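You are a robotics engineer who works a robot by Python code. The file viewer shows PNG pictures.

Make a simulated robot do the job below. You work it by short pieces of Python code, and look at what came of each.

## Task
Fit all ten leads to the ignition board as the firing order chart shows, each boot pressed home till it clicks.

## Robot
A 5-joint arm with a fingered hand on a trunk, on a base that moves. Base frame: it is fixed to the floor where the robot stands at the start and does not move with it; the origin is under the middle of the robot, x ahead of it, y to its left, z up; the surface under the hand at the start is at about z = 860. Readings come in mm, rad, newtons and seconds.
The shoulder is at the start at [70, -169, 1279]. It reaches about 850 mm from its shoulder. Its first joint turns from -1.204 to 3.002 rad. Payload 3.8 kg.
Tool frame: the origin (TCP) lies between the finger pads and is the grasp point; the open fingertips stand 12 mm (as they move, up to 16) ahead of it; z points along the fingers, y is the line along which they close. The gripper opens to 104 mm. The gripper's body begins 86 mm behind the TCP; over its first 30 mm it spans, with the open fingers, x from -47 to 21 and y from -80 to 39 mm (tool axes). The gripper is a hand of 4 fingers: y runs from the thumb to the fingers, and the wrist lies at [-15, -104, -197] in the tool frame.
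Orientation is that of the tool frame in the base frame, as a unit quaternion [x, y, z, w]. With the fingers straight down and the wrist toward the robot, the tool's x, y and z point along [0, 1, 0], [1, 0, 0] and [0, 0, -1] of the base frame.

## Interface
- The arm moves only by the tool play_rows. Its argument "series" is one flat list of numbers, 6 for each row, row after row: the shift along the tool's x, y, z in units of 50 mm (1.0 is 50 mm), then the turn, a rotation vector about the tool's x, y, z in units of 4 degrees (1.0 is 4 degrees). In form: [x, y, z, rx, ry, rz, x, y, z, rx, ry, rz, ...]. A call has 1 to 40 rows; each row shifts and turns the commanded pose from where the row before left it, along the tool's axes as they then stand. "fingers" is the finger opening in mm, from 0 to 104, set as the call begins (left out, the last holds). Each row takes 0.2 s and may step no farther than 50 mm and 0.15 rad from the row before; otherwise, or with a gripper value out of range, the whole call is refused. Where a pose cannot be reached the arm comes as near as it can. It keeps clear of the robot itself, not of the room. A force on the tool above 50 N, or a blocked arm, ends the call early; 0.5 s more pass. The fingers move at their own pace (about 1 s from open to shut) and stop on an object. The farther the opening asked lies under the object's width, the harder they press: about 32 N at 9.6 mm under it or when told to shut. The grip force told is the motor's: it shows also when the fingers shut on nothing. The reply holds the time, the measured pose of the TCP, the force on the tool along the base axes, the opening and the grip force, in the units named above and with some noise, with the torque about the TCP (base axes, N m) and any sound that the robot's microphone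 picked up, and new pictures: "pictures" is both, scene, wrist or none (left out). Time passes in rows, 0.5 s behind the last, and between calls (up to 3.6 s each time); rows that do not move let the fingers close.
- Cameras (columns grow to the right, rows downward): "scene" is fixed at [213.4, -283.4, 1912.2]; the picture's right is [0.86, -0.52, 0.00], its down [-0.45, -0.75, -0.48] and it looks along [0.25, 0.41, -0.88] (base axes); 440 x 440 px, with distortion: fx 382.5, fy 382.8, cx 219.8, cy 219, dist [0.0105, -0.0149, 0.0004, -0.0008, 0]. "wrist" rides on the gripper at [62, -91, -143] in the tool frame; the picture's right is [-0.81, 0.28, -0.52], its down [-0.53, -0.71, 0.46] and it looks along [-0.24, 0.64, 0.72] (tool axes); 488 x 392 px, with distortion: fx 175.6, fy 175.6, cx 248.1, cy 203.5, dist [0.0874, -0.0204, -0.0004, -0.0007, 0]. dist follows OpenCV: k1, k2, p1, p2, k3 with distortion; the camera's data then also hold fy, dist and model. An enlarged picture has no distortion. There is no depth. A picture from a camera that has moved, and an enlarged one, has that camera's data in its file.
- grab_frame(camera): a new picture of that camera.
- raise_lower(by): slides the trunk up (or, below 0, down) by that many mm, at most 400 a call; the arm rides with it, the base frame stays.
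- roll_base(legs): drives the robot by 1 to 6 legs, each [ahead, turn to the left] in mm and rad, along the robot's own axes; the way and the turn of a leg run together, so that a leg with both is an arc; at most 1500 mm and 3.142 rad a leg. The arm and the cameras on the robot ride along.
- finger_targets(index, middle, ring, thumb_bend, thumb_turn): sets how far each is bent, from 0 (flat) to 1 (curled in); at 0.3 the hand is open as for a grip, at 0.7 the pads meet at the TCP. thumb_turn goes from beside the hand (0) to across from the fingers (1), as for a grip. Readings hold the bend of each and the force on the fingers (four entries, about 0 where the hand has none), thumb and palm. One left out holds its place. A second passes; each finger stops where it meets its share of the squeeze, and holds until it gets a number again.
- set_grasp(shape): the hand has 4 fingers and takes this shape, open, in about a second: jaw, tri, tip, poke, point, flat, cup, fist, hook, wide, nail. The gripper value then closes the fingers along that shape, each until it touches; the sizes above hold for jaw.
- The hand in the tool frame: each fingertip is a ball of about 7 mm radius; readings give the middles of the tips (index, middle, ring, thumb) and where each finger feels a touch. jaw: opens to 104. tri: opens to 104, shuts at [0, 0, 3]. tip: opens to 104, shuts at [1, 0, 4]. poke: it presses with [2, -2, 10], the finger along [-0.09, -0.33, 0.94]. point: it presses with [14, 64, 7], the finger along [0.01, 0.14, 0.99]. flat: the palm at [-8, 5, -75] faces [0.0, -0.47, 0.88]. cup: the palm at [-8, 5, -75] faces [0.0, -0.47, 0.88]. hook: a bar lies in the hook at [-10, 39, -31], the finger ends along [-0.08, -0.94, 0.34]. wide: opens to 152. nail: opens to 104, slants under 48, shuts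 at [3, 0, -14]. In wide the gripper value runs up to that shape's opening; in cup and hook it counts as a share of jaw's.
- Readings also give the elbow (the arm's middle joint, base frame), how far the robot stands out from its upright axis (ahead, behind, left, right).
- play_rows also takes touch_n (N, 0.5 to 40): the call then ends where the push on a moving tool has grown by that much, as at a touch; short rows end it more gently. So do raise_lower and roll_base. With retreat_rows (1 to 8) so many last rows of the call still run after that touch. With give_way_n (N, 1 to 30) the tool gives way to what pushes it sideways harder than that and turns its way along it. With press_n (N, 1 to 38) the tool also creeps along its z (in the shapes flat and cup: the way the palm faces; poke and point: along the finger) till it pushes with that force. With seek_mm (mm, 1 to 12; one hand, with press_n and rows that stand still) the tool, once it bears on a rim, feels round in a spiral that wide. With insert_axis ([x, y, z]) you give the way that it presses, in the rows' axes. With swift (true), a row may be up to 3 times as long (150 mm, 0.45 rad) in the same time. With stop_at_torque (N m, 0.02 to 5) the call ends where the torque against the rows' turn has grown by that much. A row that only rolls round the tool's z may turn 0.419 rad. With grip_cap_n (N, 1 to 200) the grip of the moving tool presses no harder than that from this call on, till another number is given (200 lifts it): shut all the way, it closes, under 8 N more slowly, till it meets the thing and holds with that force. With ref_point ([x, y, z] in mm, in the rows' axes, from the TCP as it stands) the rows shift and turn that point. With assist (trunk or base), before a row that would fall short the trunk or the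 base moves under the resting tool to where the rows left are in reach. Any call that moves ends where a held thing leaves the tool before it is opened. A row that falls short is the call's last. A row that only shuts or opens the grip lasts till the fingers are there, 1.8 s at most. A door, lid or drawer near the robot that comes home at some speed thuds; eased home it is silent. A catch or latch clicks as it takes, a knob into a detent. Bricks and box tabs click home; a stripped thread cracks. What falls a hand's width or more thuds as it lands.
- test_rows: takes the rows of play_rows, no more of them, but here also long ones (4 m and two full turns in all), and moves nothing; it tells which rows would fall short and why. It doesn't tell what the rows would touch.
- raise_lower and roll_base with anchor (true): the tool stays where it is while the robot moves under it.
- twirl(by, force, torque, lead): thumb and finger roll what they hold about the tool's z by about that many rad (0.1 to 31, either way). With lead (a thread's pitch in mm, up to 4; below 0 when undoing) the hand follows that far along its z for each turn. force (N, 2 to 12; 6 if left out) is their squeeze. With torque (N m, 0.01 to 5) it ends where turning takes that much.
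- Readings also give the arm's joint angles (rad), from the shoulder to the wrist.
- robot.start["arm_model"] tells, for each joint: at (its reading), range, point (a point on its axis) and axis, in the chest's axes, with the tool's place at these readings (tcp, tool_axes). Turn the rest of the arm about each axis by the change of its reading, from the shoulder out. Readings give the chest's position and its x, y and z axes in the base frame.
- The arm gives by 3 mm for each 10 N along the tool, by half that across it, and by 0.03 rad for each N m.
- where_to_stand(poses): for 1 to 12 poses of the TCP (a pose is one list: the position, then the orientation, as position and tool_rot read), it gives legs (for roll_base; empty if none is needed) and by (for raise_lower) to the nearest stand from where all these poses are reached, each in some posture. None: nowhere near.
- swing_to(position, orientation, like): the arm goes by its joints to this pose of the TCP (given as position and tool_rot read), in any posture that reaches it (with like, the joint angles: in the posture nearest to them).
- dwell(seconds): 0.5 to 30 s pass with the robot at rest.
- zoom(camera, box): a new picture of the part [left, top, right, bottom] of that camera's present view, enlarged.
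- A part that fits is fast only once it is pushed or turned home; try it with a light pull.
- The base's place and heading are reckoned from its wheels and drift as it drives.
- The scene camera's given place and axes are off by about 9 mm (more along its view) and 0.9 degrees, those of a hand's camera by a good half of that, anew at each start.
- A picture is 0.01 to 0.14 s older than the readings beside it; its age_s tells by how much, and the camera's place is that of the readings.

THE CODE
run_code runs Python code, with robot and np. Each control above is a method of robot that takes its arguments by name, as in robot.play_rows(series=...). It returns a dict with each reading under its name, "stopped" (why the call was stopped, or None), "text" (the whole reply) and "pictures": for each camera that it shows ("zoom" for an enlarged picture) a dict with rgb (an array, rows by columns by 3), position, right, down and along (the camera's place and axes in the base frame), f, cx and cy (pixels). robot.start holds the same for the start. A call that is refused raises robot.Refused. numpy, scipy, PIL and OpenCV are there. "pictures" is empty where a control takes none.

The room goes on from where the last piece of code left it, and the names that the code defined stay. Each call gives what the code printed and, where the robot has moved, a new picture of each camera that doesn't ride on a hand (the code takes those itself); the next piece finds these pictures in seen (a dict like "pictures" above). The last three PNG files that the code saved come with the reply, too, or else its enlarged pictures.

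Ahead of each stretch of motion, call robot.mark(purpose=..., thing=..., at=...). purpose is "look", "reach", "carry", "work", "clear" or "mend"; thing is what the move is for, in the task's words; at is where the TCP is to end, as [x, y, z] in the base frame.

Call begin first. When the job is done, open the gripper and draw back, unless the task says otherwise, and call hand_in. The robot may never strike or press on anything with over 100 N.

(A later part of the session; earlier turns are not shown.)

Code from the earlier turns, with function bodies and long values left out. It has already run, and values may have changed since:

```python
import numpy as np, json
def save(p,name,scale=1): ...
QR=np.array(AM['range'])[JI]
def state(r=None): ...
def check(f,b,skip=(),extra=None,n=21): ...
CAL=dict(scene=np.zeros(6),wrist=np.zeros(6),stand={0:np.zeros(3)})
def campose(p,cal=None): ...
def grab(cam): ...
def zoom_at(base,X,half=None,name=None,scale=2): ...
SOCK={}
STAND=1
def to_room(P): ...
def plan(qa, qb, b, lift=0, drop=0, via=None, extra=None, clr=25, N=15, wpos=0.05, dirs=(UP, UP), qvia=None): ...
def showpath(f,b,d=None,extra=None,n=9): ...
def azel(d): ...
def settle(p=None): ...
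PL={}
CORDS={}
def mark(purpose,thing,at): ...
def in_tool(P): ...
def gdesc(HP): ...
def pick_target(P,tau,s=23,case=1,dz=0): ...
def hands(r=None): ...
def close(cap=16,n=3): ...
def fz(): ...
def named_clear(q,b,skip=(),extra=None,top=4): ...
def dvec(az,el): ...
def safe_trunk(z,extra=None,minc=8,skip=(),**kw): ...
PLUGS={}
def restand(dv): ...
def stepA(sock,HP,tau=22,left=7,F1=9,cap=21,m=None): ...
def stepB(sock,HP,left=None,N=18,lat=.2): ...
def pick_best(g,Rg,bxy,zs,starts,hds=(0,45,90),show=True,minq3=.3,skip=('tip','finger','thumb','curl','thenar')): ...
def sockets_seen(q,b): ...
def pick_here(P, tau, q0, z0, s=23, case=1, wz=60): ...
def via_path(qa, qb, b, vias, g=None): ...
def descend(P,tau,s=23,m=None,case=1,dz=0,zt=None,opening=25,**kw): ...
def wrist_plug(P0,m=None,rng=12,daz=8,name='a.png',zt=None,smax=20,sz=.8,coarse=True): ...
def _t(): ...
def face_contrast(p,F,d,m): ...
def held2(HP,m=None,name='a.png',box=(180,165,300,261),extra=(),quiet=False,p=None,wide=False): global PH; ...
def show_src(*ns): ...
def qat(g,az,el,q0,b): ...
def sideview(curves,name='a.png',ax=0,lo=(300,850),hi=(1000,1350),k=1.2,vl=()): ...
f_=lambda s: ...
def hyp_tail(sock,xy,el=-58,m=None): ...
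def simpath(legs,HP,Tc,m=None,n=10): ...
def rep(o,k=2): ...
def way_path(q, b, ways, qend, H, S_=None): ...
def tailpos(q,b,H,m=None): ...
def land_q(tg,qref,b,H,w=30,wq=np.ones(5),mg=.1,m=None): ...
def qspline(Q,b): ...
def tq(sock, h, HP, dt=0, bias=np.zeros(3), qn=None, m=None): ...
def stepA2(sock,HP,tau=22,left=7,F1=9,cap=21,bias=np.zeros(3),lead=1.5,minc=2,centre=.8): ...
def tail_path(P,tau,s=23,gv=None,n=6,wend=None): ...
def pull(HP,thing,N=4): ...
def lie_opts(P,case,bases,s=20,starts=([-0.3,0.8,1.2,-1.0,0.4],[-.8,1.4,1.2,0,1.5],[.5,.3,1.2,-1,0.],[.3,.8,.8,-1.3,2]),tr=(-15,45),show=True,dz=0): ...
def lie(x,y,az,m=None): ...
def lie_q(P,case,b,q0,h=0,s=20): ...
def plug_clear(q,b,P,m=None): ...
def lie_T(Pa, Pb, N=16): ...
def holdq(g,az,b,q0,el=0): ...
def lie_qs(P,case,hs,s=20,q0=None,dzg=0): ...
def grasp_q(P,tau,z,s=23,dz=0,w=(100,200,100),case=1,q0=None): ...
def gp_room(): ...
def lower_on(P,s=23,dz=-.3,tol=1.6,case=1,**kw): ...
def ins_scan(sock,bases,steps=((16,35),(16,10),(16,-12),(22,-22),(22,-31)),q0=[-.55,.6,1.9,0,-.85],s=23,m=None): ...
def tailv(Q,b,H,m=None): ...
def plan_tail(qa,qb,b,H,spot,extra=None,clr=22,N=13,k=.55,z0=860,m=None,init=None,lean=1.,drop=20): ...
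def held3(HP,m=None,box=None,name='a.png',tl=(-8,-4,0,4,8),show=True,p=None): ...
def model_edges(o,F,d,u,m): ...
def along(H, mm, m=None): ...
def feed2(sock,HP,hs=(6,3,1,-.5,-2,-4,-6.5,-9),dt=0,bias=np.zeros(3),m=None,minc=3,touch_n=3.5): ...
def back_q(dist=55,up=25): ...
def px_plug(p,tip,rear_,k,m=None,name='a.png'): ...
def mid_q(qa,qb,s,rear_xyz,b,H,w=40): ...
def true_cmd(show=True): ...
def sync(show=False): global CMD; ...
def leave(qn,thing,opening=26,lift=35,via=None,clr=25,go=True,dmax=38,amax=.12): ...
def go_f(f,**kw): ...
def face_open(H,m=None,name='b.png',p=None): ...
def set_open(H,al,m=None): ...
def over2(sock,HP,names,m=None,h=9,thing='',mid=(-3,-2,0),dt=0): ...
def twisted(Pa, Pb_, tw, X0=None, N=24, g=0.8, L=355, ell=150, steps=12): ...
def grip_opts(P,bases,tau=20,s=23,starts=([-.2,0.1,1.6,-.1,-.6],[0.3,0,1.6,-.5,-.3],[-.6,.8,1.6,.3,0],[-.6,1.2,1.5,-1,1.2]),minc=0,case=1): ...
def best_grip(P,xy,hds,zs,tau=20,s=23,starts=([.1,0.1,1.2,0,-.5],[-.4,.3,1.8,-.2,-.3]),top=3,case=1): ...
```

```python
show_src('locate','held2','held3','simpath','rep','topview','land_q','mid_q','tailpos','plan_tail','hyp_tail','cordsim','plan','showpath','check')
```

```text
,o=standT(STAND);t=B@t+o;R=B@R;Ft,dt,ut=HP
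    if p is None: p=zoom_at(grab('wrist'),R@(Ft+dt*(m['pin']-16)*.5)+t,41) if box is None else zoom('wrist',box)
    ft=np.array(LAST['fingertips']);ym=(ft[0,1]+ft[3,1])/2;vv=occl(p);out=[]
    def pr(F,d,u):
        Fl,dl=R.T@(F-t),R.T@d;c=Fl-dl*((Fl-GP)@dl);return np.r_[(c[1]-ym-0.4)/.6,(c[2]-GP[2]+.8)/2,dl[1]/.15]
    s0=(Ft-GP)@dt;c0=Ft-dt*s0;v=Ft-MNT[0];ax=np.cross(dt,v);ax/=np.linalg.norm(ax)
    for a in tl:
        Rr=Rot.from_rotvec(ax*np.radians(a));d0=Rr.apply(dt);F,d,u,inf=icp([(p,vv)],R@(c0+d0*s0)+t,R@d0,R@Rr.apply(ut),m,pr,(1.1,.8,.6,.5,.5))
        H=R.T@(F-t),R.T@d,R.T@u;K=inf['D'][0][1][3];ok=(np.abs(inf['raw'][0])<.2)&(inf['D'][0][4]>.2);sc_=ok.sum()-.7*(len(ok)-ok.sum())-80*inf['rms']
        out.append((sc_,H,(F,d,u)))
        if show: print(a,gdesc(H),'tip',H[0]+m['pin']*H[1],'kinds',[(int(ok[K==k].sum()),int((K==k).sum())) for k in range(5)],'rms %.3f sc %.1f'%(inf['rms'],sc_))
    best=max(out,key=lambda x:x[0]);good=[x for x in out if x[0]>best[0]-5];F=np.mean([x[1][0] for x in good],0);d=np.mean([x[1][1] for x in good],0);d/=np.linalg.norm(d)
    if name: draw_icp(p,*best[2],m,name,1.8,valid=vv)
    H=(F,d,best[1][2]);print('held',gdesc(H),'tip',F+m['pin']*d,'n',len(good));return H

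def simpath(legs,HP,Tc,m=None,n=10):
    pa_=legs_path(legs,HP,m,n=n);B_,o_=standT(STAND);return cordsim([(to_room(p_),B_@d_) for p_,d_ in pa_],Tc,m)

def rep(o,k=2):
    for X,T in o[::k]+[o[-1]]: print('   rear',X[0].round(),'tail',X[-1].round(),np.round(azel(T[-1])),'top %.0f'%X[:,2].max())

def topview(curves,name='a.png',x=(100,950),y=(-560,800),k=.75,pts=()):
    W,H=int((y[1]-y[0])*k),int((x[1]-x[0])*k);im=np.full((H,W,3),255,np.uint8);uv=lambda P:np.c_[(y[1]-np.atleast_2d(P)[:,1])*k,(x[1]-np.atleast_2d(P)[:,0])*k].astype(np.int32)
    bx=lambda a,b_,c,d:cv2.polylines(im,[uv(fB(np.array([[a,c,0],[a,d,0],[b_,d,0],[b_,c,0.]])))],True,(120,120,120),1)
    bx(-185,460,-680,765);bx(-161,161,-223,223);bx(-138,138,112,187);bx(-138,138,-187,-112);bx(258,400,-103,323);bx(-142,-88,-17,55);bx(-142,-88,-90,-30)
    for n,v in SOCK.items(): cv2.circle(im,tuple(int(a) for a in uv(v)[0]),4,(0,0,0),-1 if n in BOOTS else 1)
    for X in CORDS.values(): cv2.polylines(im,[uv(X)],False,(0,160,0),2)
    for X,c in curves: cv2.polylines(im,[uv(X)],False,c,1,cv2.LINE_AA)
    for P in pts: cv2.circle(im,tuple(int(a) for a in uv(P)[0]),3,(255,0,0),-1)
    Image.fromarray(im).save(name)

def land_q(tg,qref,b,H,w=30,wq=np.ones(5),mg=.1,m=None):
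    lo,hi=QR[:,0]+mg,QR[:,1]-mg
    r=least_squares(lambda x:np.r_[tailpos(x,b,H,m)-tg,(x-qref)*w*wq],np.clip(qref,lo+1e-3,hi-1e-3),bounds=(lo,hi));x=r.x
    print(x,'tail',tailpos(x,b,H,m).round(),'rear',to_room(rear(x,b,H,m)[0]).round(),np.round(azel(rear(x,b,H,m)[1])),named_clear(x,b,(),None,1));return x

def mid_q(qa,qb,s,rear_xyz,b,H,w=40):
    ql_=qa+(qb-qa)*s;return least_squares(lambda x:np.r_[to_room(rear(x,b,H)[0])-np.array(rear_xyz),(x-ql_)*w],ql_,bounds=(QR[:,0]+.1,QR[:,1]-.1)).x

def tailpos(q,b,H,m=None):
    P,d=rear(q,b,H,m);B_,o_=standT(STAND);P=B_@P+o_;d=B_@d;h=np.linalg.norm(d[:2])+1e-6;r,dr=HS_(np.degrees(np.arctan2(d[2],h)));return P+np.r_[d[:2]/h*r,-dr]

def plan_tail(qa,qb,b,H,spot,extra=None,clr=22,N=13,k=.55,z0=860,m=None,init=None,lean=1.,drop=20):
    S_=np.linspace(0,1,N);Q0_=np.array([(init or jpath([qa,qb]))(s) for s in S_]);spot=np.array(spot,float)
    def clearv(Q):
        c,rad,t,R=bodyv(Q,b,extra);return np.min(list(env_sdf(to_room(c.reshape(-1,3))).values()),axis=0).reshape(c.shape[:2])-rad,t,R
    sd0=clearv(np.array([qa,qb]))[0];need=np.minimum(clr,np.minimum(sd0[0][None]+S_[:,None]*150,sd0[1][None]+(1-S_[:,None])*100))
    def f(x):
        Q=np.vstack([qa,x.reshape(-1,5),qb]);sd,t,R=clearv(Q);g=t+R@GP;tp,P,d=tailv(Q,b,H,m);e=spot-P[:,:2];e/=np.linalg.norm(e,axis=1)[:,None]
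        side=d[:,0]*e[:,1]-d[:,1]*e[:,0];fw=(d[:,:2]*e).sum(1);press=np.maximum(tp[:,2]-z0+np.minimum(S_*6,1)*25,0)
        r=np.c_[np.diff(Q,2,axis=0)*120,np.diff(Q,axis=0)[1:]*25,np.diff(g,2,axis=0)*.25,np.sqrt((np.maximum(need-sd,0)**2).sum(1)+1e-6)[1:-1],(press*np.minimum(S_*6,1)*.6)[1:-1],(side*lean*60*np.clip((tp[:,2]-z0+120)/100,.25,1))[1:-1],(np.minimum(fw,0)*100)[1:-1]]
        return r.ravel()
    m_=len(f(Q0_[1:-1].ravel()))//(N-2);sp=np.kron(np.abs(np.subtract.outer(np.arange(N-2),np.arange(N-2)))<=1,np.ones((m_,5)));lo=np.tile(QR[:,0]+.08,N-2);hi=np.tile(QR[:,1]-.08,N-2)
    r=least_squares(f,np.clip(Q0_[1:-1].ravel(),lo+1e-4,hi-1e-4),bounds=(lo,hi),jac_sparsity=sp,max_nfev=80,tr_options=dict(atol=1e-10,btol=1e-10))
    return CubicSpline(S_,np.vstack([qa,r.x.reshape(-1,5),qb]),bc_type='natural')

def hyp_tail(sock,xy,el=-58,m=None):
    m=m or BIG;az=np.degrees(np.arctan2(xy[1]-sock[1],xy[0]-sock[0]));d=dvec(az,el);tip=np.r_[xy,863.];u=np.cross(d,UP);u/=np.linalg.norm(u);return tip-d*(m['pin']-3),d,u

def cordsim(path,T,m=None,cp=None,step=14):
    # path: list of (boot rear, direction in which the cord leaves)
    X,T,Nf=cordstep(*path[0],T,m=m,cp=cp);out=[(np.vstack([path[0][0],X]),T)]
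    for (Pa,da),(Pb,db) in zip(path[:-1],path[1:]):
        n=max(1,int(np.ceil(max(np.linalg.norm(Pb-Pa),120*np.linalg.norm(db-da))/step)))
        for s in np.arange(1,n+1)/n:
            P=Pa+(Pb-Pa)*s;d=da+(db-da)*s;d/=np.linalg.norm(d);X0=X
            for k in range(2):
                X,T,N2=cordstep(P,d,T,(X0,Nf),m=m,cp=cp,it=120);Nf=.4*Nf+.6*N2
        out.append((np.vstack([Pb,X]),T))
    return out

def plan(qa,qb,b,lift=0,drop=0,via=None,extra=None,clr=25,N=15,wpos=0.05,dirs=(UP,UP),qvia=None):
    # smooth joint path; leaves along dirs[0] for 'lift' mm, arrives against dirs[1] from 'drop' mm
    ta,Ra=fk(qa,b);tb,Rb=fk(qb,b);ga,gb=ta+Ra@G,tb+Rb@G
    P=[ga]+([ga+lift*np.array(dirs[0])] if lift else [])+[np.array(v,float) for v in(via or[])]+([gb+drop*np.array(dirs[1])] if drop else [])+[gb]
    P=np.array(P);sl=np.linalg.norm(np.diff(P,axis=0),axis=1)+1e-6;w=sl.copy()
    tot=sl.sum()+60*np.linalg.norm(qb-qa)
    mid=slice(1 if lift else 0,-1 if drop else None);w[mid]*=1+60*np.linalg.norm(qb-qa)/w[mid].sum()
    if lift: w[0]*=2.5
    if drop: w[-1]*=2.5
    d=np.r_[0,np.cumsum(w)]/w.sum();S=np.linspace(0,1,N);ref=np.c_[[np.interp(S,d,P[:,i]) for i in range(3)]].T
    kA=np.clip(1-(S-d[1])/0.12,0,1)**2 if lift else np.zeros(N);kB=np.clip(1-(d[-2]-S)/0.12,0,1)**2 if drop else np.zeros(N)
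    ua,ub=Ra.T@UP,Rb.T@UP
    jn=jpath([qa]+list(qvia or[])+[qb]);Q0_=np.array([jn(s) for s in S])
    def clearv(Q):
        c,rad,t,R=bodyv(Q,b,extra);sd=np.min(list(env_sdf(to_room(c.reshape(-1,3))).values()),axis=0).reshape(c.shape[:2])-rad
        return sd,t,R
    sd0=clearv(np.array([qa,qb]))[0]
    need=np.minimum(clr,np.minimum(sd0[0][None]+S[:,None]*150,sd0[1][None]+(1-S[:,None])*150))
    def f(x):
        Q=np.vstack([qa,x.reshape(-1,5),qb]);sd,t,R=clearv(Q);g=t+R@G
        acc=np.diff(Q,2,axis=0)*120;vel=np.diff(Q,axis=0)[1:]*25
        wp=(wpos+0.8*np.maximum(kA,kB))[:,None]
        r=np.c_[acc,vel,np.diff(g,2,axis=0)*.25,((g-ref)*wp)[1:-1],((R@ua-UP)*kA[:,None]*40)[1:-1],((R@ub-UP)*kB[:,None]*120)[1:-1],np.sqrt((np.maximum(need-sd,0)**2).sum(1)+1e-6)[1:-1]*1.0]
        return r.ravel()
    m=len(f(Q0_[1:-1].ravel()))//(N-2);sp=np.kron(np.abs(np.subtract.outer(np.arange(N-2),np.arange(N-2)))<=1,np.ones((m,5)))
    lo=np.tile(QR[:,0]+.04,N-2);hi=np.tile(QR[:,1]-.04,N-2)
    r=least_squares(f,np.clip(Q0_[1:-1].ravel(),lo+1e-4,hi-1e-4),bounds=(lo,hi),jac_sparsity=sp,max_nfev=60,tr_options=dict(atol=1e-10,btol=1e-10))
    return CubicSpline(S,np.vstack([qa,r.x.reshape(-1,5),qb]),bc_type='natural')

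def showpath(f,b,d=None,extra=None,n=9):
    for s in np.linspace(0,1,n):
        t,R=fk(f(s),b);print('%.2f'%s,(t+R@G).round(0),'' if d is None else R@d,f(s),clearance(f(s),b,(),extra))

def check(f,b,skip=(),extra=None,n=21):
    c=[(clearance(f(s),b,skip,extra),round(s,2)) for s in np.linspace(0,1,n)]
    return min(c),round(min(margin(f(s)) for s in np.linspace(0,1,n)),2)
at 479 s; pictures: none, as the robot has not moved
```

```python
show_src('scene_plug','px_plug','sc','zoom_at','grab','zoom','save','move_base','drive','solve','res_dir','res_pose','standT','to_odo','to_room')
p=grab('scene');save(p,'a.png',2);w=grab('wrist');save(w,'b.png',2)
print(state(),STAND,CAL['stand'])
```

```text
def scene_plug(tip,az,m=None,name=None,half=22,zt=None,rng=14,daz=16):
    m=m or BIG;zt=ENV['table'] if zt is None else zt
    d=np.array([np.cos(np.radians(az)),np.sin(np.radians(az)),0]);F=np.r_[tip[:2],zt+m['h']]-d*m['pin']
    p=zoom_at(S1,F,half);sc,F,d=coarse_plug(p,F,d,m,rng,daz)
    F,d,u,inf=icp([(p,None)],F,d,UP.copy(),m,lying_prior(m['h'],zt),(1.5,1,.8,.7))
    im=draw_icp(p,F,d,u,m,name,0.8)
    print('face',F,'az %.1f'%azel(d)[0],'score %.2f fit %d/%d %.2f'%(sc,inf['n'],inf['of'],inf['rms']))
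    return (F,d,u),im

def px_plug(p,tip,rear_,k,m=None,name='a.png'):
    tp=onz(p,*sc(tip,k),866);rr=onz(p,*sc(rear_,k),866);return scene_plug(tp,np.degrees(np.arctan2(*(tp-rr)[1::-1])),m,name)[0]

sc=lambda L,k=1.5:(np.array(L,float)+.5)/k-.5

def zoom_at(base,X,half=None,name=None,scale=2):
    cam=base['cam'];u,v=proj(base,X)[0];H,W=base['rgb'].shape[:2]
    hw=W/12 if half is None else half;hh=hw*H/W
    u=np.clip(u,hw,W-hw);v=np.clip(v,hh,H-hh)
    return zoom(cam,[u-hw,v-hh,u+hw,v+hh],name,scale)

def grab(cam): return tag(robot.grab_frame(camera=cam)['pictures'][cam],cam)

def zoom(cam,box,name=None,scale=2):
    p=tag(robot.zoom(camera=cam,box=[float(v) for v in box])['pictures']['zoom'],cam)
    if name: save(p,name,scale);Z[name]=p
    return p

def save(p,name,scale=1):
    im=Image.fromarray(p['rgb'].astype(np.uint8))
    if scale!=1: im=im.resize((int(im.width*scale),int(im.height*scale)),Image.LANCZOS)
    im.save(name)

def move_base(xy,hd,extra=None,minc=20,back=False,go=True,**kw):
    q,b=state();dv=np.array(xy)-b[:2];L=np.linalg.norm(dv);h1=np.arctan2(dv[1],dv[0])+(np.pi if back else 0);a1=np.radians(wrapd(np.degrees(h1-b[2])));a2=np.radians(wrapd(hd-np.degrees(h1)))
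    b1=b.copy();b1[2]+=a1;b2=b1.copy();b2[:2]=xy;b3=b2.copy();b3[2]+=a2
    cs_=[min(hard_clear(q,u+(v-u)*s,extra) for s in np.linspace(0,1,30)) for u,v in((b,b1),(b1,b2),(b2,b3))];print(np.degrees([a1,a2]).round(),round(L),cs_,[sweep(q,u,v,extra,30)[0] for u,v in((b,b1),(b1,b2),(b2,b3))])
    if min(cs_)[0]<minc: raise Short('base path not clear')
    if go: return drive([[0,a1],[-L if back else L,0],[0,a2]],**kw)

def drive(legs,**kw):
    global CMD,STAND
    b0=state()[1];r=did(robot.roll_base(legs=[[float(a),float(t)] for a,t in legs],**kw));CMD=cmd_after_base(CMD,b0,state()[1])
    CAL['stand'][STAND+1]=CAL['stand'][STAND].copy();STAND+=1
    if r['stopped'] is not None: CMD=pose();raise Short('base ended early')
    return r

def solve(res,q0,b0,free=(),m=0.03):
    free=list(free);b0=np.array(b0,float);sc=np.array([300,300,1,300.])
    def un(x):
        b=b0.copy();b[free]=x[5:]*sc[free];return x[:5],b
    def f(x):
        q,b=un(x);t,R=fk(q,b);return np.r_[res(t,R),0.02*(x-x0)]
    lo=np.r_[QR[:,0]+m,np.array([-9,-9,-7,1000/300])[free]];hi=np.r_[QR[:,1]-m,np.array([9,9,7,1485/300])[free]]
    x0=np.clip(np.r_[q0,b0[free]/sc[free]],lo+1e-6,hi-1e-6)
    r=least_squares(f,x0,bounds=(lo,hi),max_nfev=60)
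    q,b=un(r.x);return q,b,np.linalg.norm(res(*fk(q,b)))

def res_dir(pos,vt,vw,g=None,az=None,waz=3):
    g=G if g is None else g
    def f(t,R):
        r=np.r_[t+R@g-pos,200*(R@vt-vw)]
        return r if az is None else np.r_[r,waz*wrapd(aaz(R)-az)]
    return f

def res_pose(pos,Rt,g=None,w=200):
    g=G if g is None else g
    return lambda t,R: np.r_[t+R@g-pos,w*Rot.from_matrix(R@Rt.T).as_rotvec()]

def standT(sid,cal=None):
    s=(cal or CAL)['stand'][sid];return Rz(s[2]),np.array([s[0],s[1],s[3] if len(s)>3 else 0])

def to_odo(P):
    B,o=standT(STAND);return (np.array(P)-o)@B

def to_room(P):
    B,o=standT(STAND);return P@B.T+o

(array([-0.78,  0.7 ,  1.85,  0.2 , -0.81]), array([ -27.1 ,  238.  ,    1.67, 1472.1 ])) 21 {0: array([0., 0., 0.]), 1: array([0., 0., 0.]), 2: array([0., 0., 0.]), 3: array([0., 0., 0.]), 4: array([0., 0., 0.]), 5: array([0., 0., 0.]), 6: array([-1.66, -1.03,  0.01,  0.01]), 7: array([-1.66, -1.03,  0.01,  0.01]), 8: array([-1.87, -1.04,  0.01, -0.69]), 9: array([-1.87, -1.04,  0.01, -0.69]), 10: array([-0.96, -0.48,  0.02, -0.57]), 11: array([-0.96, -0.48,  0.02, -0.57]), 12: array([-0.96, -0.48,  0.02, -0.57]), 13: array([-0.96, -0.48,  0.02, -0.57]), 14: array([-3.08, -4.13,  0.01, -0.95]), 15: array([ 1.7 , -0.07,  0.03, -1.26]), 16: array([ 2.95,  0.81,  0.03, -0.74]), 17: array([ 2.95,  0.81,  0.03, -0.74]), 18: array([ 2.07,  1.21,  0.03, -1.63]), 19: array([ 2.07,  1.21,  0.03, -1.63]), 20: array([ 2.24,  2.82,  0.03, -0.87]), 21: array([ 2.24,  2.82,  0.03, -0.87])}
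at 479 s; pictures: a.png, b.png
```

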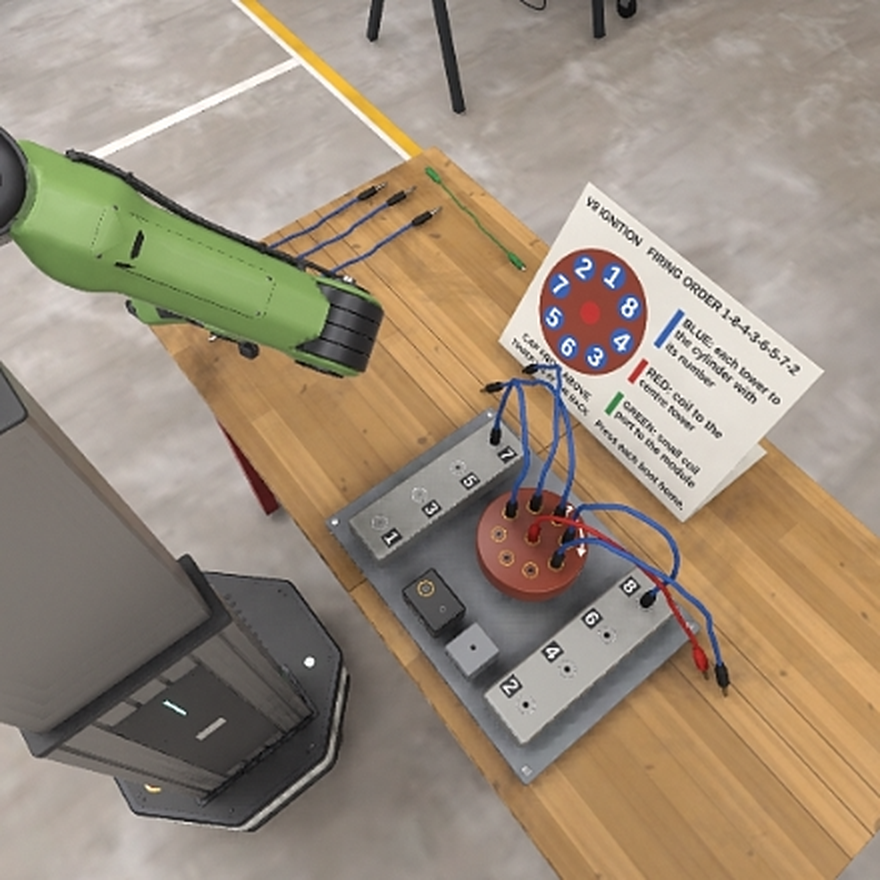

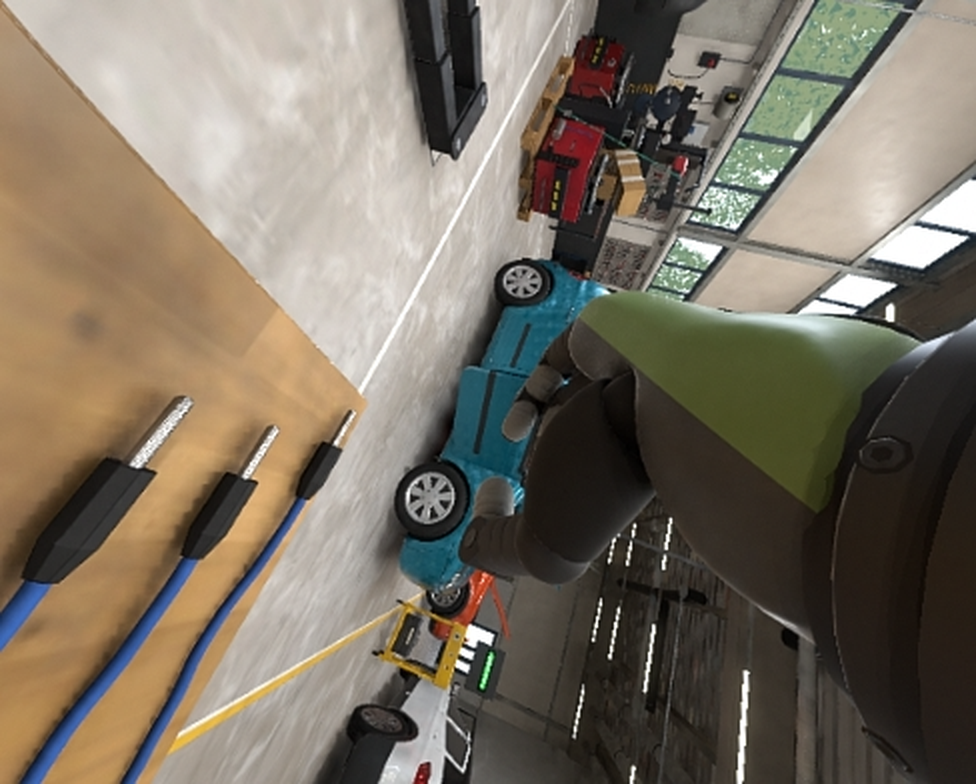

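```python
show_src('locate','held2','set_open','along','in_tool','gdesc','truth','tip_err')
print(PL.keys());print(campose(w)[0])
for n in('L4','L5','L6'):
    print(n,PL[n][0],azel(PL[n][1]));P_=wrist_plug(PL[n],rng=16,daz=8,name={'L4':'a.png','L5':'b.png','L6':'c.png'}[n]);globals()['W'+n]=P_
```

```text
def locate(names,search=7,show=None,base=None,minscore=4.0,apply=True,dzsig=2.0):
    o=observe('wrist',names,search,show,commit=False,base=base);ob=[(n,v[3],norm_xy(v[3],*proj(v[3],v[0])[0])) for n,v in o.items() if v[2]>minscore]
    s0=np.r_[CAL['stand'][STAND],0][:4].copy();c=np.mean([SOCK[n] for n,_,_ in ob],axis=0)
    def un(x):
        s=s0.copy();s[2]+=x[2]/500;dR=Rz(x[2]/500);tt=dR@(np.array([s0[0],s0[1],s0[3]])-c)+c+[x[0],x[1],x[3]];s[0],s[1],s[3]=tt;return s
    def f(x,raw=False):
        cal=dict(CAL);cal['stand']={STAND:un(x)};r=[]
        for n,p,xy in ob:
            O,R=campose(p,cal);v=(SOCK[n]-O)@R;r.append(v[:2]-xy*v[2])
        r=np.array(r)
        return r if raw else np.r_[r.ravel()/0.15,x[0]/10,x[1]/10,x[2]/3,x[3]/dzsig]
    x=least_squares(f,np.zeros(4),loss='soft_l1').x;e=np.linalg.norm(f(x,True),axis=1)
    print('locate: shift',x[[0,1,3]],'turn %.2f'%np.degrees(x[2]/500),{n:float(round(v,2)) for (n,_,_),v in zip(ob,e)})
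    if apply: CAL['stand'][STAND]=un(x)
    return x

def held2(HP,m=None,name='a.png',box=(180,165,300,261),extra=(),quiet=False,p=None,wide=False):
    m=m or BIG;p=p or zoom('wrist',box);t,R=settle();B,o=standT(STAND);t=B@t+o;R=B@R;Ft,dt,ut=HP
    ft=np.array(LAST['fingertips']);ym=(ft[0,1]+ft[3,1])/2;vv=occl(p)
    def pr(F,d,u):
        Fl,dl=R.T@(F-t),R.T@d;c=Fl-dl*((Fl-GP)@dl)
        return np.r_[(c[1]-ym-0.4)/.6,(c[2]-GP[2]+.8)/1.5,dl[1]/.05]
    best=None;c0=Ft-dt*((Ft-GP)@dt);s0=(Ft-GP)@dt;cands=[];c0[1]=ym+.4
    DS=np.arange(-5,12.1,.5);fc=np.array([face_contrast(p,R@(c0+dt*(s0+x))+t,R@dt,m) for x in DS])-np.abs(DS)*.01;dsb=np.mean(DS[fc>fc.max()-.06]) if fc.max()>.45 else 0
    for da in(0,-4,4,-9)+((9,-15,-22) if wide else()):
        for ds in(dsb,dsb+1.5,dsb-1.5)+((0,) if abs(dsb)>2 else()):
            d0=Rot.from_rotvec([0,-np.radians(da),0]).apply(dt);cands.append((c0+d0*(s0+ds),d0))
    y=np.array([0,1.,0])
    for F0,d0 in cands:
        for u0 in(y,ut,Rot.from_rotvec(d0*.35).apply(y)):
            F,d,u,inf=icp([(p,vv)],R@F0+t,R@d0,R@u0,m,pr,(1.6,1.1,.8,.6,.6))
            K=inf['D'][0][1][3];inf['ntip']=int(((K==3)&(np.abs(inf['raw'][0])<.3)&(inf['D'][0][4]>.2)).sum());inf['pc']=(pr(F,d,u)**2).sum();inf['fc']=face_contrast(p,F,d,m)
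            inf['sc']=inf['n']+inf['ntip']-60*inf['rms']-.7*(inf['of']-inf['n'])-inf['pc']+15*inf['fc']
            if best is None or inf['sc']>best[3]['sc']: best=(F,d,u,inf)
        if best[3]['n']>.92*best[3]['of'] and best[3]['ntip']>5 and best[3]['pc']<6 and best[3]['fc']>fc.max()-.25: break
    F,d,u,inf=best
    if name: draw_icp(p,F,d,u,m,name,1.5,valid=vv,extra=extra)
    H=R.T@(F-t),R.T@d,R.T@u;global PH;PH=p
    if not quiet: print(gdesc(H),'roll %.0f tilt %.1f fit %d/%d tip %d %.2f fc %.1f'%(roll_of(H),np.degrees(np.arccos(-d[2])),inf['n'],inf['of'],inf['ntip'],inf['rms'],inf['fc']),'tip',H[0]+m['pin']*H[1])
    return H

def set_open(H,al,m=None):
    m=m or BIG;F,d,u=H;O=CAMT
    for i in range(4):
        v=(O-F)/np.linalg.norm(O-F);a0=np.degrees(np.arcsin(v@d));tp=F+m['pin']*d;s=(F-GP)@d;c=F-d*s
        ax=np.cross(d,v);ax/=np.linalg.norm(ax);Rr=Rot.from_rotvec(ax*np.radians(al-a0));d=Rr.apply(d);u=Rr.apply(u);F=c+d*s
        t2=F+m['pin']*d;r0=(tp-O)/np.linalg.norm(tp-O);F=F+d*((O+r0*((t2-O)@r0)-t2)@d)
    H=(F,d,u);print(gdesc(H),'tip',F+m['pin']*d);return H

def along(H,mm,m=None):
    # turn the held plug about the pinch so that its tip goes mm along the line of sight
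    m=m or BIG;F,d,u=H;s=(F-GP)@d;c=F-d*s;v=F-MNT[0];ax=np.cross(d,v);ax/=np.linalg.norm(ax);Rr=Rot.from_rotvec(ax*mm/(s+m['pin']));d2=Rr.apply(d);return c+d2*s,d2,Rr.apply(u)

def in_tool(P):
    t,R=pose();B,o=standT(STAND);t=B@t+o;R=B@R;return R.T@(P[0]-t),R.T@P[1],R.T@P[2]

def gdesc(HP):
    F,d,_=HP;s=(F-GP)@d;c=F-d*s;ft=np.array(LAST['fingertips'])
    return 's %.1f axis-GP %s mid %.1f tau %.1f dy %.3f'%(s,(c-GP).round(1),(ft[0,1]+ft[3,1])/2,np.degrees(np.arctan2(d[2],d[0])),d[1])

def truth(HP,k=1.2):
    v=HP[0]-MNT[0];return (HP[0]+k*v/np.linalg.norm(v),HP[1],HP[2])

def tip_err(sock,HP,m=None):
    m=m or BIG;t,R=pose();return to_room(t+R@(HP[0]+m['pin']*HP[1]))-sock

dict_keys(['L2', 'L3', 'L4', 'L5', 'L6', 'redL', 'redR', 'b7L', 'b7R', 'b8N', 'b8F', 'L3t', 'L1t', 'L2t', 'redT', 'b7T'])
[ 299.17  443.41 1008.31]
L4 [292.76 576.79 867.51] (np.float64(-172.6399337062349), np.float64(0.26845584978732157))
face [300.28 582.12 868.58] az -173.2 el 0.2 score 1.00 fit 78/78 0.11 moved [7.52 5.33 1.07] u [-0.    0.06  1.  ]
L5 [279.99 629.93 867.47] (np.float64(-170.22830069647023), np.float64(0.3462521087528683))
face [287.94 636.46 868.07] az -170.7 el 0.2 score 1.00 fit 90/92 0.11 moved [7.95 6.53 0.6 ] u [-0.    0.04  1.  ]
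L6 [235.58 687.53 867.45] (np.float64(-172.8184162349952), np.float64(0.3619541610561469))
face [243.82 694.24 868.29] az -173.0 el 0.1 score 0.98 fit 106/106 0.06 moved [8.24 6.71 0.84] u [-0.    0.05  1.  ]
at 479 s; pictures: a.png, b.png, c.png
```

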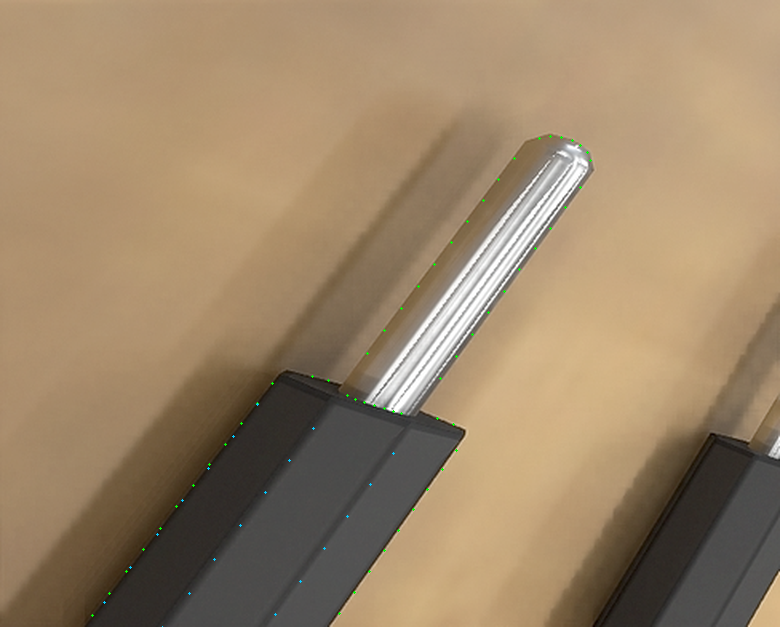

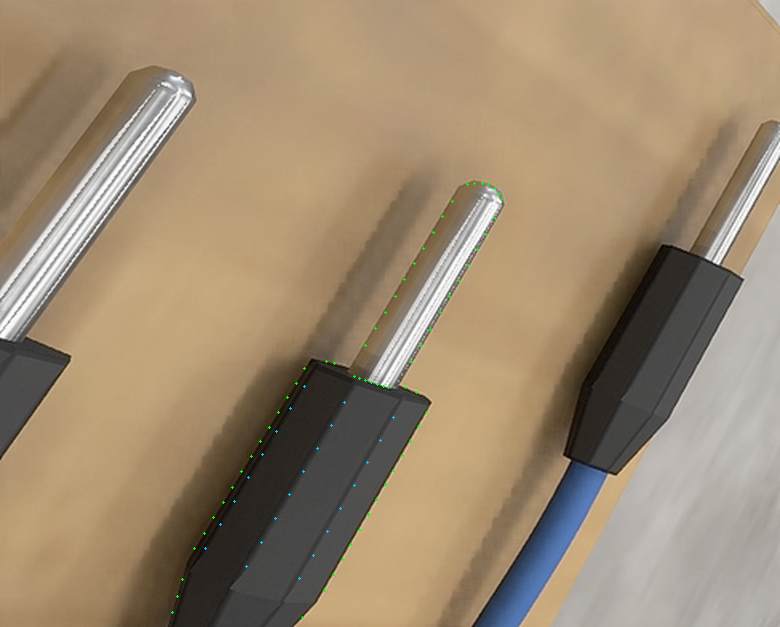

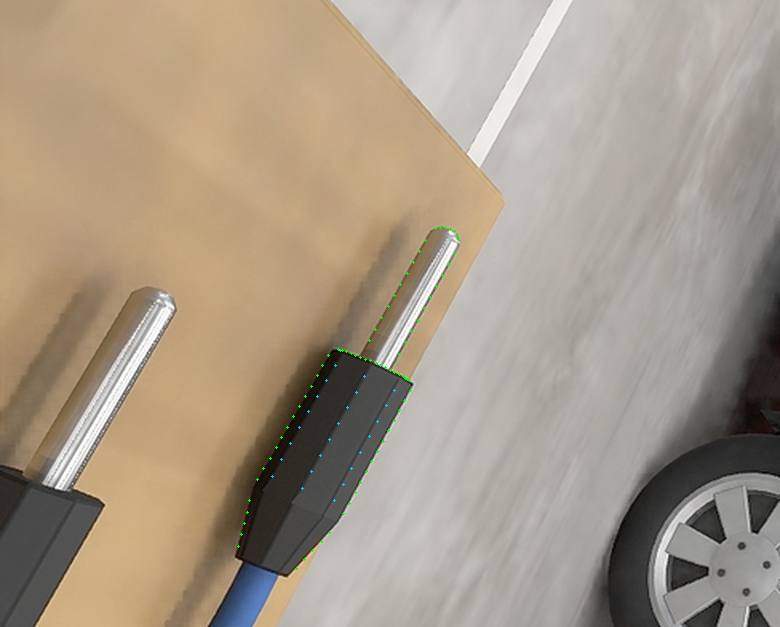

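```python
dv=-np.mean([globals()['W'+n][0]-PL[n][0] for n in('L4','L5','L6')],0);restand(dv);print(dv)
for n in('L4','L5','L6'):
    P_=globals()['W'+n];PL[n]=(P_[0]+np.r_[dv[:2],0],P_[1],P_[2])
print(to_room(np.r_[state()[1][:2],0]))
for z in(1300,1315,1330,1345,1360):
    qg=grasp_q(PL['L4'],21,z,q0=[-.95,1.35,1.77,.1,1.57])
print(QR)
print(PLUGS.keys(),CORDS.keys())
for n,X in CORDS.items(): print(n,X[::3].round().tolist())
```

```text
[-7.91 -6.19 -0.84]
[-39.37 233.79  -0.87]
1300 [-0.99  1.5   1.74  0.2   1.67] tau 22 dy 0.09 roll -3.2 [(-13, 'tip', 'table'), (228, 'elbow', 'cordL7')]
1315 [-0.98  1.44  1.76  0.14  1.63] tau 21 dy 0.05 roll -2.2 [(-6, 'tip', 'table'), (218, 'elbow', 'cordL7')]
1330 [-0.96  1.36  1.76  0.11  1.58] tau 21 dy 0.00 roll -0.3 [(2, 'tip', 'table'), (204, 'elbow', 'cordL7')]
1345 [-0.92  1.26  1.75  0.09  1.51] tau 20 dy -0.04 roll 2.5 [(7, 'tip', 'table'), (186, 'elbow', 'cordL7')]
1360 [-0.88  1.15  1.73  0.09  1.42] tau 20 dy -0.08 roll 5.5 [(9, 'tip', 'table'), (171, 'elbow', 'cordL7')]
[[-1.15  2.97]
 [-0.2   2.57]
 [ 0.03  2.51]
 [-2.01  2.01]
 [-3.    3.  ]]
dict_keys(['L1', 'L2']) dict_keys(['L1', 'L2', 'L7', 'L8', 'red', 'b7'])
L1 [[555.0, -13.0, 987.0], [578.0, 15.0, 1041.0], [603.0, 71.0, 1064.0], [605.0, 135.0, 1047.0], [596.0, 181.0, 1001.0], [596.0, 217.0, 945.0], [602.0, 245.0, 890.0]]
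L2 [[537.0, 18.0, 987.0], [564.0, 38.0, 1043.0], [604.0, 85.0, 1065.0], [633.0, 141.0, 1048.0], [647.0, 185.0, 1001.0], [662.0, 217.0, 944.0], [678.0, 242.0, 890.0]]
L7 [[503.0, 27.0, 987.0], [509.0, 26.0, 1053.0], [528.0, 55.0, 1108.0], [553.0, 112.0, 1107.0], [561.0, 143.0, 1050.0], [556.0, 144.0, 984.0]]
L8 [[546.0, -46.0, 987.0], [547.0, -49.0, 1053.0], [560.0, -81.0, 1108.0], [584.0, -140.0, 1106.0], [596.0, -168.0, 1049.0], [595.0, -166.0, 982.0]]
red [[509.0, -18.0, 987.0], [522.0, -44.0, 1045.0], [548.0, -101.0, 1064.0], [575.0, -155.0, 1038.0], [596.0, -196.0, 991.0], [612.0, -231.0, 936.0], [621.0, -265.0, 885.0]]
b7 [[515.0, -64.0, 987.0], [530.0, -85.0, 1047.0], [561.0, -139.0, 1067.0], [593.0, -191.0, 1044.0], [615.0, -231.0, 996.0], [626.0, -264.0, 939.0], [629.0, -296.0, 886.0]]
at 479 s; pictures: none, as the robot has not moved
```

```python
bxy=state()[1][:2].copy()
for az in(85,92,100,108,116):
    xy=SOCK['t5'][:2]+290*dvec(az,0)[:2];Pt=hyp_tail(SOCK['t5'],xy);print('az',az,xy.round())
    o=best_grip(Pt,bxy,(10,18,26,34,42),(1280,1330,1380,1430,1470),tau=17,top=2,starts=([-.45,-.1,1.7,0,-.83],[.1,0.1,1.2,0,-.5]))
print('t5');o=ins_scan(SOCK['t5'],[(*bxy,h,z) for h in(10,15,20,25) for z in(1400,1440,1470)])
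print('c5');o=ins_scan(SOCK['c5'],[(*bxy,h,z) for h in(18,24,30) for z in(1360,1400,1440)])
```

```text
az 85 [498. 298.]
     hd 18 z 1330 [-0.22 -0.13  1.73  0.02 -0.98] z [-14. -25.] sv73 (-6, 'cam', 'table')
     hd 18 z 1380 [-0.18 -0.1   1.51  0.2  -0.96] z [-13. -25.] sv70 (-7, 'cam', 'table')
az 92 [463. 299.]
     hd 18 z 1430 [-0.21 -0.12  1.4   0.27 -0.95] z [-13. -29.] sv67 (6, 'cam', 'table')
     hd 18 z 1470 [-0.14 -0.1   1.17  0.43 -0.94] z [-13. -29.] sv60 (5, 'cam', 'table')
az 100 [423. 295.]
     hd 18 z 1470 [-0.26 -0.13  1.34  0.29 -0.95] z [-14. -34.] sv66 (20, 'cam', 'table')
     hd 26 z 1380 [-0.43  0.02  1.75  0.15 -0.82] z [ -4. -29.] sv73 (4, 'cam', 'table')
az 108 [383. 285.]
     hd 26 z 1280 [-0.58 -0.03  2.26 -0.3  -0.84] z [ -7. -34.] sv68 (25, 'tip', 'table')
     hd 26 z 1330 [-0.57 -0.02  2.07 -0.13 -0.83] z [ -6. -34.] sv74 (25, 'tip', 'table')
az 116 [346. 270.]
     hd 26 z 1280 [-0.68 -0.08  2.36 -0.41 -0.87] z [-10. -39.] sv56 (28, 'tip', 'plate')
     hd 26 z 1330 [-0.67 -0.05  2.18 -0.23 -0.85] z [ -9. -39.] sv73 (27, 'tip', 'plate')
t5
xy [-27. 238.] hd 10 z 1400 [-0.39  0.52  1.88 -0.21 -0.83] zaz [-14, -18, -21, -26, -26] [21, 18, 12, 10, 9] ('tip', 'boott7') sv63
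xy [-27. 238.] hd 10 z 1440 [-0.36  0.43  1.74 -0.11 -0.91] zaz [-20, -22, -23, -27, -28] [19, 16, 11, 9, 9] ('tip', 'boott7') sv68
xy [-27. 238.] hd 10 z 1470 [-0.32  0.37  1.62 -0.02 -0.96] zaz [-22, -24, -25, -28, -29] [18, 16, 10, 9, 8] ('tip', 'boott7') sv69
xy [-27. 238.] hd 15 z 1400 [-0.52  0.76  1.81  0.05 -0.65] zaz [11, 3, -4, -10, -12] [31, 26, 18, 16, 14] ('tip', 'cap') sv55
xy [-27. 238.] hd 15 z 1440 [-0.46  0.6   1.7   0.05 -0.77] zaz [-2, -8, -12, -17, -18] [26, 22, 15, 13, 13] ('tip', 'boott7') sv63
xy [-27. 238.] hd 15 z 1470 [-0.41  0.52  1.59  0.1  -0.84] zaz [-9, -13, -16, -20, -20] [23, 20, 14, 12, 12] ('tip', 'boott7') sv65
xy [-27. 238.] hd 20 z 1400 [-0.64  0.97  1.65  0.43 -0.56] zaz [27, 19, 13, 9, 6] [20, 22, 21, 22, 14] ('tip', 'cap') sv68
xy [-27. 238.] hd 20 z 1440 [-0.56  0.78  1.61  0.31 -0.66] zaz [15, 7, 2, -3, -5] [29, 27, 20, 18, 14] ('tip', 'cap') sv64
xy [-27. 238.] hd 20 z 1470 [-0.5   0.66  1.53  0.29 -0.73] zaz [6, 0, -4, -9, -10] [29, 25, 18, 16, 14] ('tip', 'cap') sv64
xy [-27. 238.] hd 25 z 1400 [-0.71  1.07  1.48  0.74 -0.56] zaz [38, 31, 25, 22, 20] [14, 13, 13, 14, 15] ('tip', 'boottc') sv87
xy [-27. 238.] hd 25 z 1440 [-0.64  0.89  1.47  0.58 -0.62] zaz [27, 20, 14, 10, 8] [21, 22, 20, 21, 14] ('tip', 'cap') sv73
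xy [-27. 238.] hd 25 z 1470 [-0.58  0.77  1.42  0.52 -0.67] zaz [18, 12, 7, 3, 1] [26, 27, 22, 21, 14] ('tip', 'cap') sv67
c5
xy [-27. 238.] hd 18 z 1360 [-0.37  0.32  1.99 -0.36 -1.01] zaz [-15, -16, -16, -20, -20] [48, 23, 1, 6, -3] ('cam', 'bankL') sv70
xy [-27. 238.] hd 18 z 1400 [-0.35  0.27  1.85 -0.23 -1.06] zaz [-16, -17, -17, -20, -20] [48, 23, 1, 6, -3] ('cam', 'bankL') sv73
xy [-27. 238.] hd 18 z 1440 [-0.32  0.23  1.69 -0.1  -1.1 ] zaz [-17, -18, -18, -21, -21] [48, 23, 1, 6, -3] ('cam', 'bankL') sv73
xy [-27. 238.] hd 24 z 1360 [-0.51  0.63  1.97 -0.15 -0.76] zaz [18, 8, 1, -5, -7] [48, 23, 7, 12, 3] ('cam', 'bankL') sv54
xy [-27. 238.] hd 24 z 1400 [-0.46  0.5   1.84 -0.09 -0.87] zaz [3, -2, -5, -9, -10] [50, 31, 9, 7, -2] ('cam', 'bankL') sv65
xy [-27. 238.] hd 24 z 1440 [-0.41  0.4   1.69  0.   -0.95] zaz [-4, -7, -8, -12, -12] [52, 26, 4, 6, -3] ('cam', 'bankL') sv69
xy [-27. 238.] hd 30 z 1360 [-0.67  0.98  1.78  0.33 -0.58] zaz [42, 33, 26, 21, 18] [23, 5, 6, 7, -3] ('cam', 'coil') sv61
xy [-27. 238.] hd 30 z 1400 [-0.59  0.75  1.75  0.19 -0.7 ] zaz [28, 20, 13, 8, 6] [34, 23, 1, 6, 0] ('cam', 'coil') sv62
xy [-27. 238.] hd 30 z 1440 [-0.52  0.59  1.64  0.19 -0.8 ] zaz [15, 9, 5, 0, -1] [48, 23, 4, 14, 8] ('cam', 'coil') sv65
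at 479 s; pictures: none, as the robot has not moved
```

```python
sync(True);q,b=state();qg=grasp_q(PL['L4'],21,1331,q0=[-.95,1.35,1.77,.1,1.57])
f=plan(q,qg,b,clr=40);showpath(f,b,None,None,9);print(check(f,b,(),None,31))
print([named_clear(f(s),b,(),None,1) for s in np.linspace(0,1,11)])
```

```text
cmd-pose [-0.9  0.7 -0.6] [-0.06 -0.02 -0.15]
1331 [-0.96  1.36  1.76  0.11  1.58] tau 21 dy 0.00 roll -0.1 [(2, 'tip', 'table'), (203, 'elbow', 'cordL7')]
0.00 [258. 586. 997.]  [-0.78  0.7   1.85  0.2  -0.81] (123.4, 'cam', 'table')
0.12 [269. 585. 997.]  [-0.79  0.8   1.85  0.19 -0.48] (126.8, 'tip', 'table')
0.25 [278. 584. 998.]  [-0.8   0.89  1.84  0.18 -0.16] (124.0, 'tip', 'table')
0.38 [ 288.  582. 1000.]  [-0.82  0.98  1.83  0.17  0.14] (123.6, 'tip', 'table')
0.50 [ 297.  580. 1002.]  [-0.84  1.06  1.82  0.16  0.43] (125.5, 'tip', 'table')
0.62 [ 307.  578. 1005.]  [-0.86  1.14  1.81  0.15  0.72] (129.3, 'tip', 'table')
0.75 [ 317.  576. 1007.]  [-0.89  1.21  1.79  0.13  1.01] (134.6, 'tip', 'table')
0.88 [ 327.  575. 1010.]  [-0.92  1.29  1.78  0.12  1.29] (139.2, 'tip', 'table')
1.00 [ 337.  575. 1012.]  [-0.96  1.36  1.76  0.11  1.58] (143.5, 'tip', 'table')
(((123.4, 'cam', 'table'), np.float64(0.0)), np.float64(0.19))
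[[(123, 'cam', 'table')], [(128, 'tip', 'table')], [(125, 'tip', 'table')], [(124, 'tip', 'table')], [(124, 'tip', 'table')], [(126, 'tip', 'table')], [(128, 'tip', 'table')], [(132, 'tip', 'table')], [(136, 'tip', 'table')], [(140, 'tip', 'table')], [(143, 'tip', 'table')]]
at 479 s; pictures: scene
```

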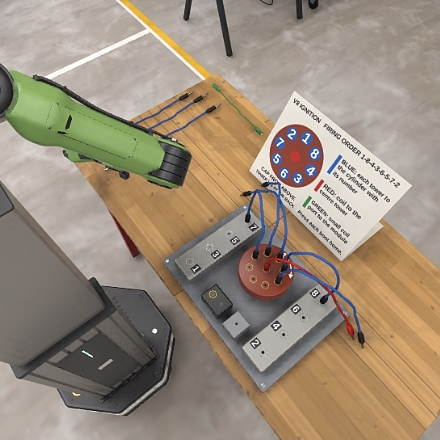

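```python
g_,_=pick_target(PL['L4'],21)
mark('reach','blue lead for cylinder 5',g_)
go_f(f,fingers=26,dmax=40,amax=.14)
safe_trunk(1331+30,skip=('tip',));settle();print(state())
P=wrist_plug(PL['L4'],rng=5,daz=4);print(gdesc(in_tool(P)))
qg=grasp_q(P,21,1331)
```

```text
t482 pos[335.1 574.2 997.9] q[-0.96  1.35  1.76  0.11  1.58] b(-26.2 236.9 95.64 z1471.9) F[0.2, 0.4, -0.4] gap26.1 ff0.0  
   rows 15 err [ 0.  -0.9 -0. ] [0.  0.3 0.3]
trunk (42, 'curl', 'table')
t484 pos[334.5 574.1 887.2] q[-0.96  1.36  1.76  0.11  1.58] b(-26.5 236.8 95.64 z1360.6) F[0.2, 0.2, 1.2] gap26.1 ff0.0  
(array([-0.96,  1.36,  1.76,  0.11,  1.58]), array([ -26.5 ,  236.8 ,    1.67, 1360.6 ]))
face [293.06 575.3  867.03] az -173.1 el 0.4 score 0.94 fit 67/69 0.08 moved [ 0.68 -0.63 -1.56] u [ 0.01 -0.04  1.  ]
s 22.0 axis-GP [-11.2  -0.7  29.5] mid 0.4 tau 20.8 dy -0.001
1331 [-0.95  1.34  1.75  0.11  1.56] tau 21 dy -0.00 roll 0.3 [(1, 'tip', 'table'), (197, 'elbow', 'cordL7')]
at 484 s; pictures: scene, a.png
```

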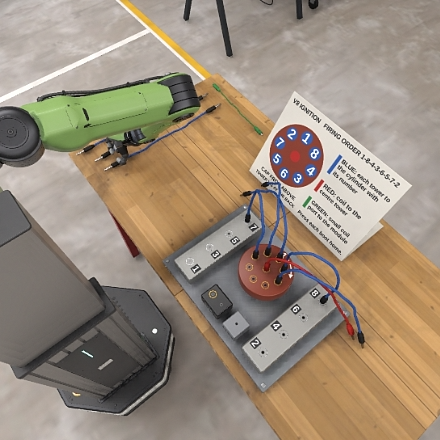

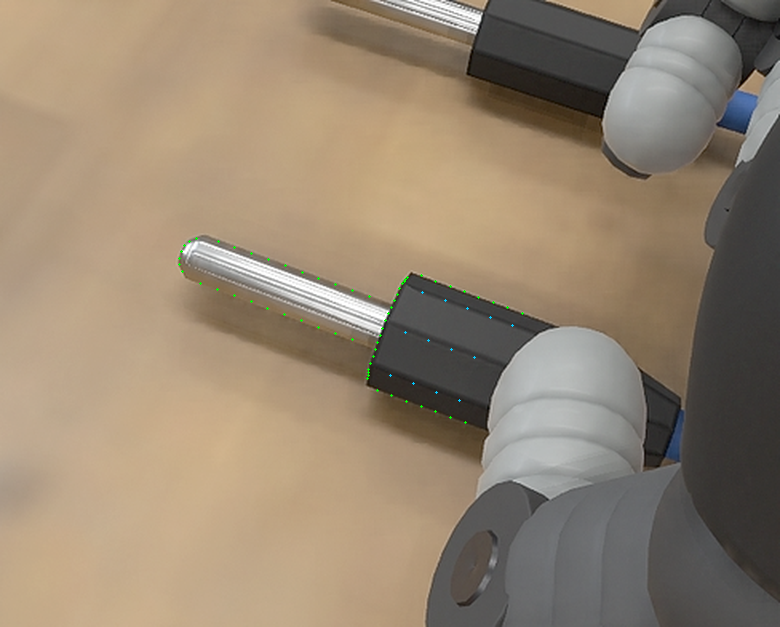

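```python
lower_on(P,s=23,dz=-.8,touch_n=6);hands()
P2=wrist_plug(P,coarse=False);print(gdesc(in_tool(P2)),fz())
```

```text
to go [  0.87  -0.72 -31.54]
trunk (29, 'palm', 'table')
t487 pos[334.4 573.6 855.5] q[-0.96  1.35  1.76  0.11  1.58] b(-27.6 236.5 95.64 z1329.9) F[0.2, 0.8, 0.0] gap26.1 ff0.1  
dead reckoning s 23.5 axis-GP [ 0.3 -0.3 -0.8] mid 0.4 tau 20.7 dy -0.004
  tips [2.1, 20.6, -13.9] [2.4, -19.8, -14.3] ff [0.0, 0.0, 0.0, 0.0, 0.0, 0.0] touch None M [-0.01, -0.01, 0.01]
face [294.48 575.06 867.31] az -173.6 el -0.4 score 0.00 fit 80/81 0.08 moved [ 1.43 -0.24  0.28] u [-0.01  0.05  1.  ]
s 22.0 axis-GP [ 0.5 -0.9 -1.3] mid 0.4 tau 21.6 dy 0.005 [0.2 0.8 0. ]
at 487 s; pictures: scene, a.png
```

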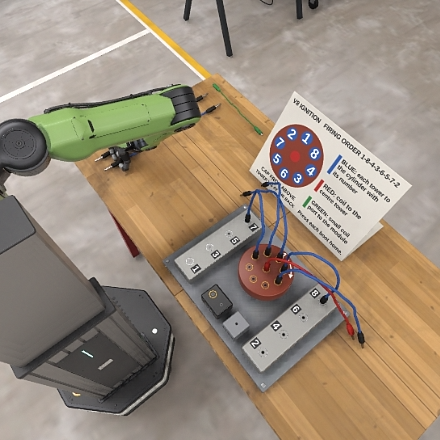

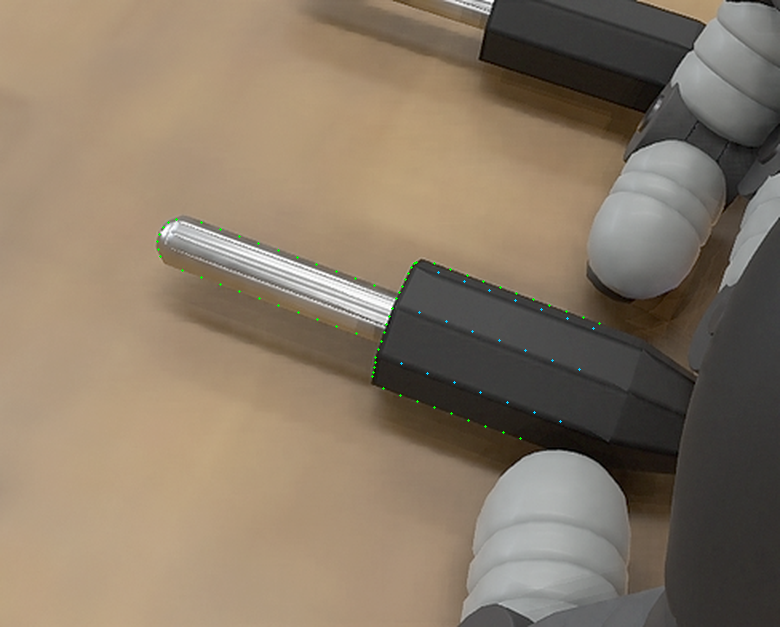

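```python
sync();close(16,5);HP=held2(in_tool(P2));print(fz())
# far plug and cord of L4
p=grab('scene');zoom_at(p,np.array([690,630,867.]),40,'b.png',2)
```

```text
t489 pos[334.4 573.6 855.5] q[-0.96  1.35  1.76  0.11  1.58] b(-27.7 236.4 95.64 z1329.9) F[0.9, -1.0, 0.4] gap9.2 ff15.7  ['mean force: [0.12, 0.08, 0.4]']
  tips [3.7, 10.9, -14.4] [3.0, -14.8, -14.9] ff [13.9, 0.0, 0.1, 0.1, 14.2, 0.1] touch [[2.9, 7.1, -12.4], [3.7, -8.5, -14.3]] M [-0.02, -0.01, 0.0]
s 21.9 axis-GP [ 0.8 -0.4 -2. ] mid -2.0 tau 22.0 dy -0.000 roll -7 tilt 89.2 fit 72/77 tip 7 0.07 fc 1.0 tip [51.47 -1.41  6.87]
[0.12 0.08 0.4 ]
at 489 s; pictures: scene, a.png, b.png
```

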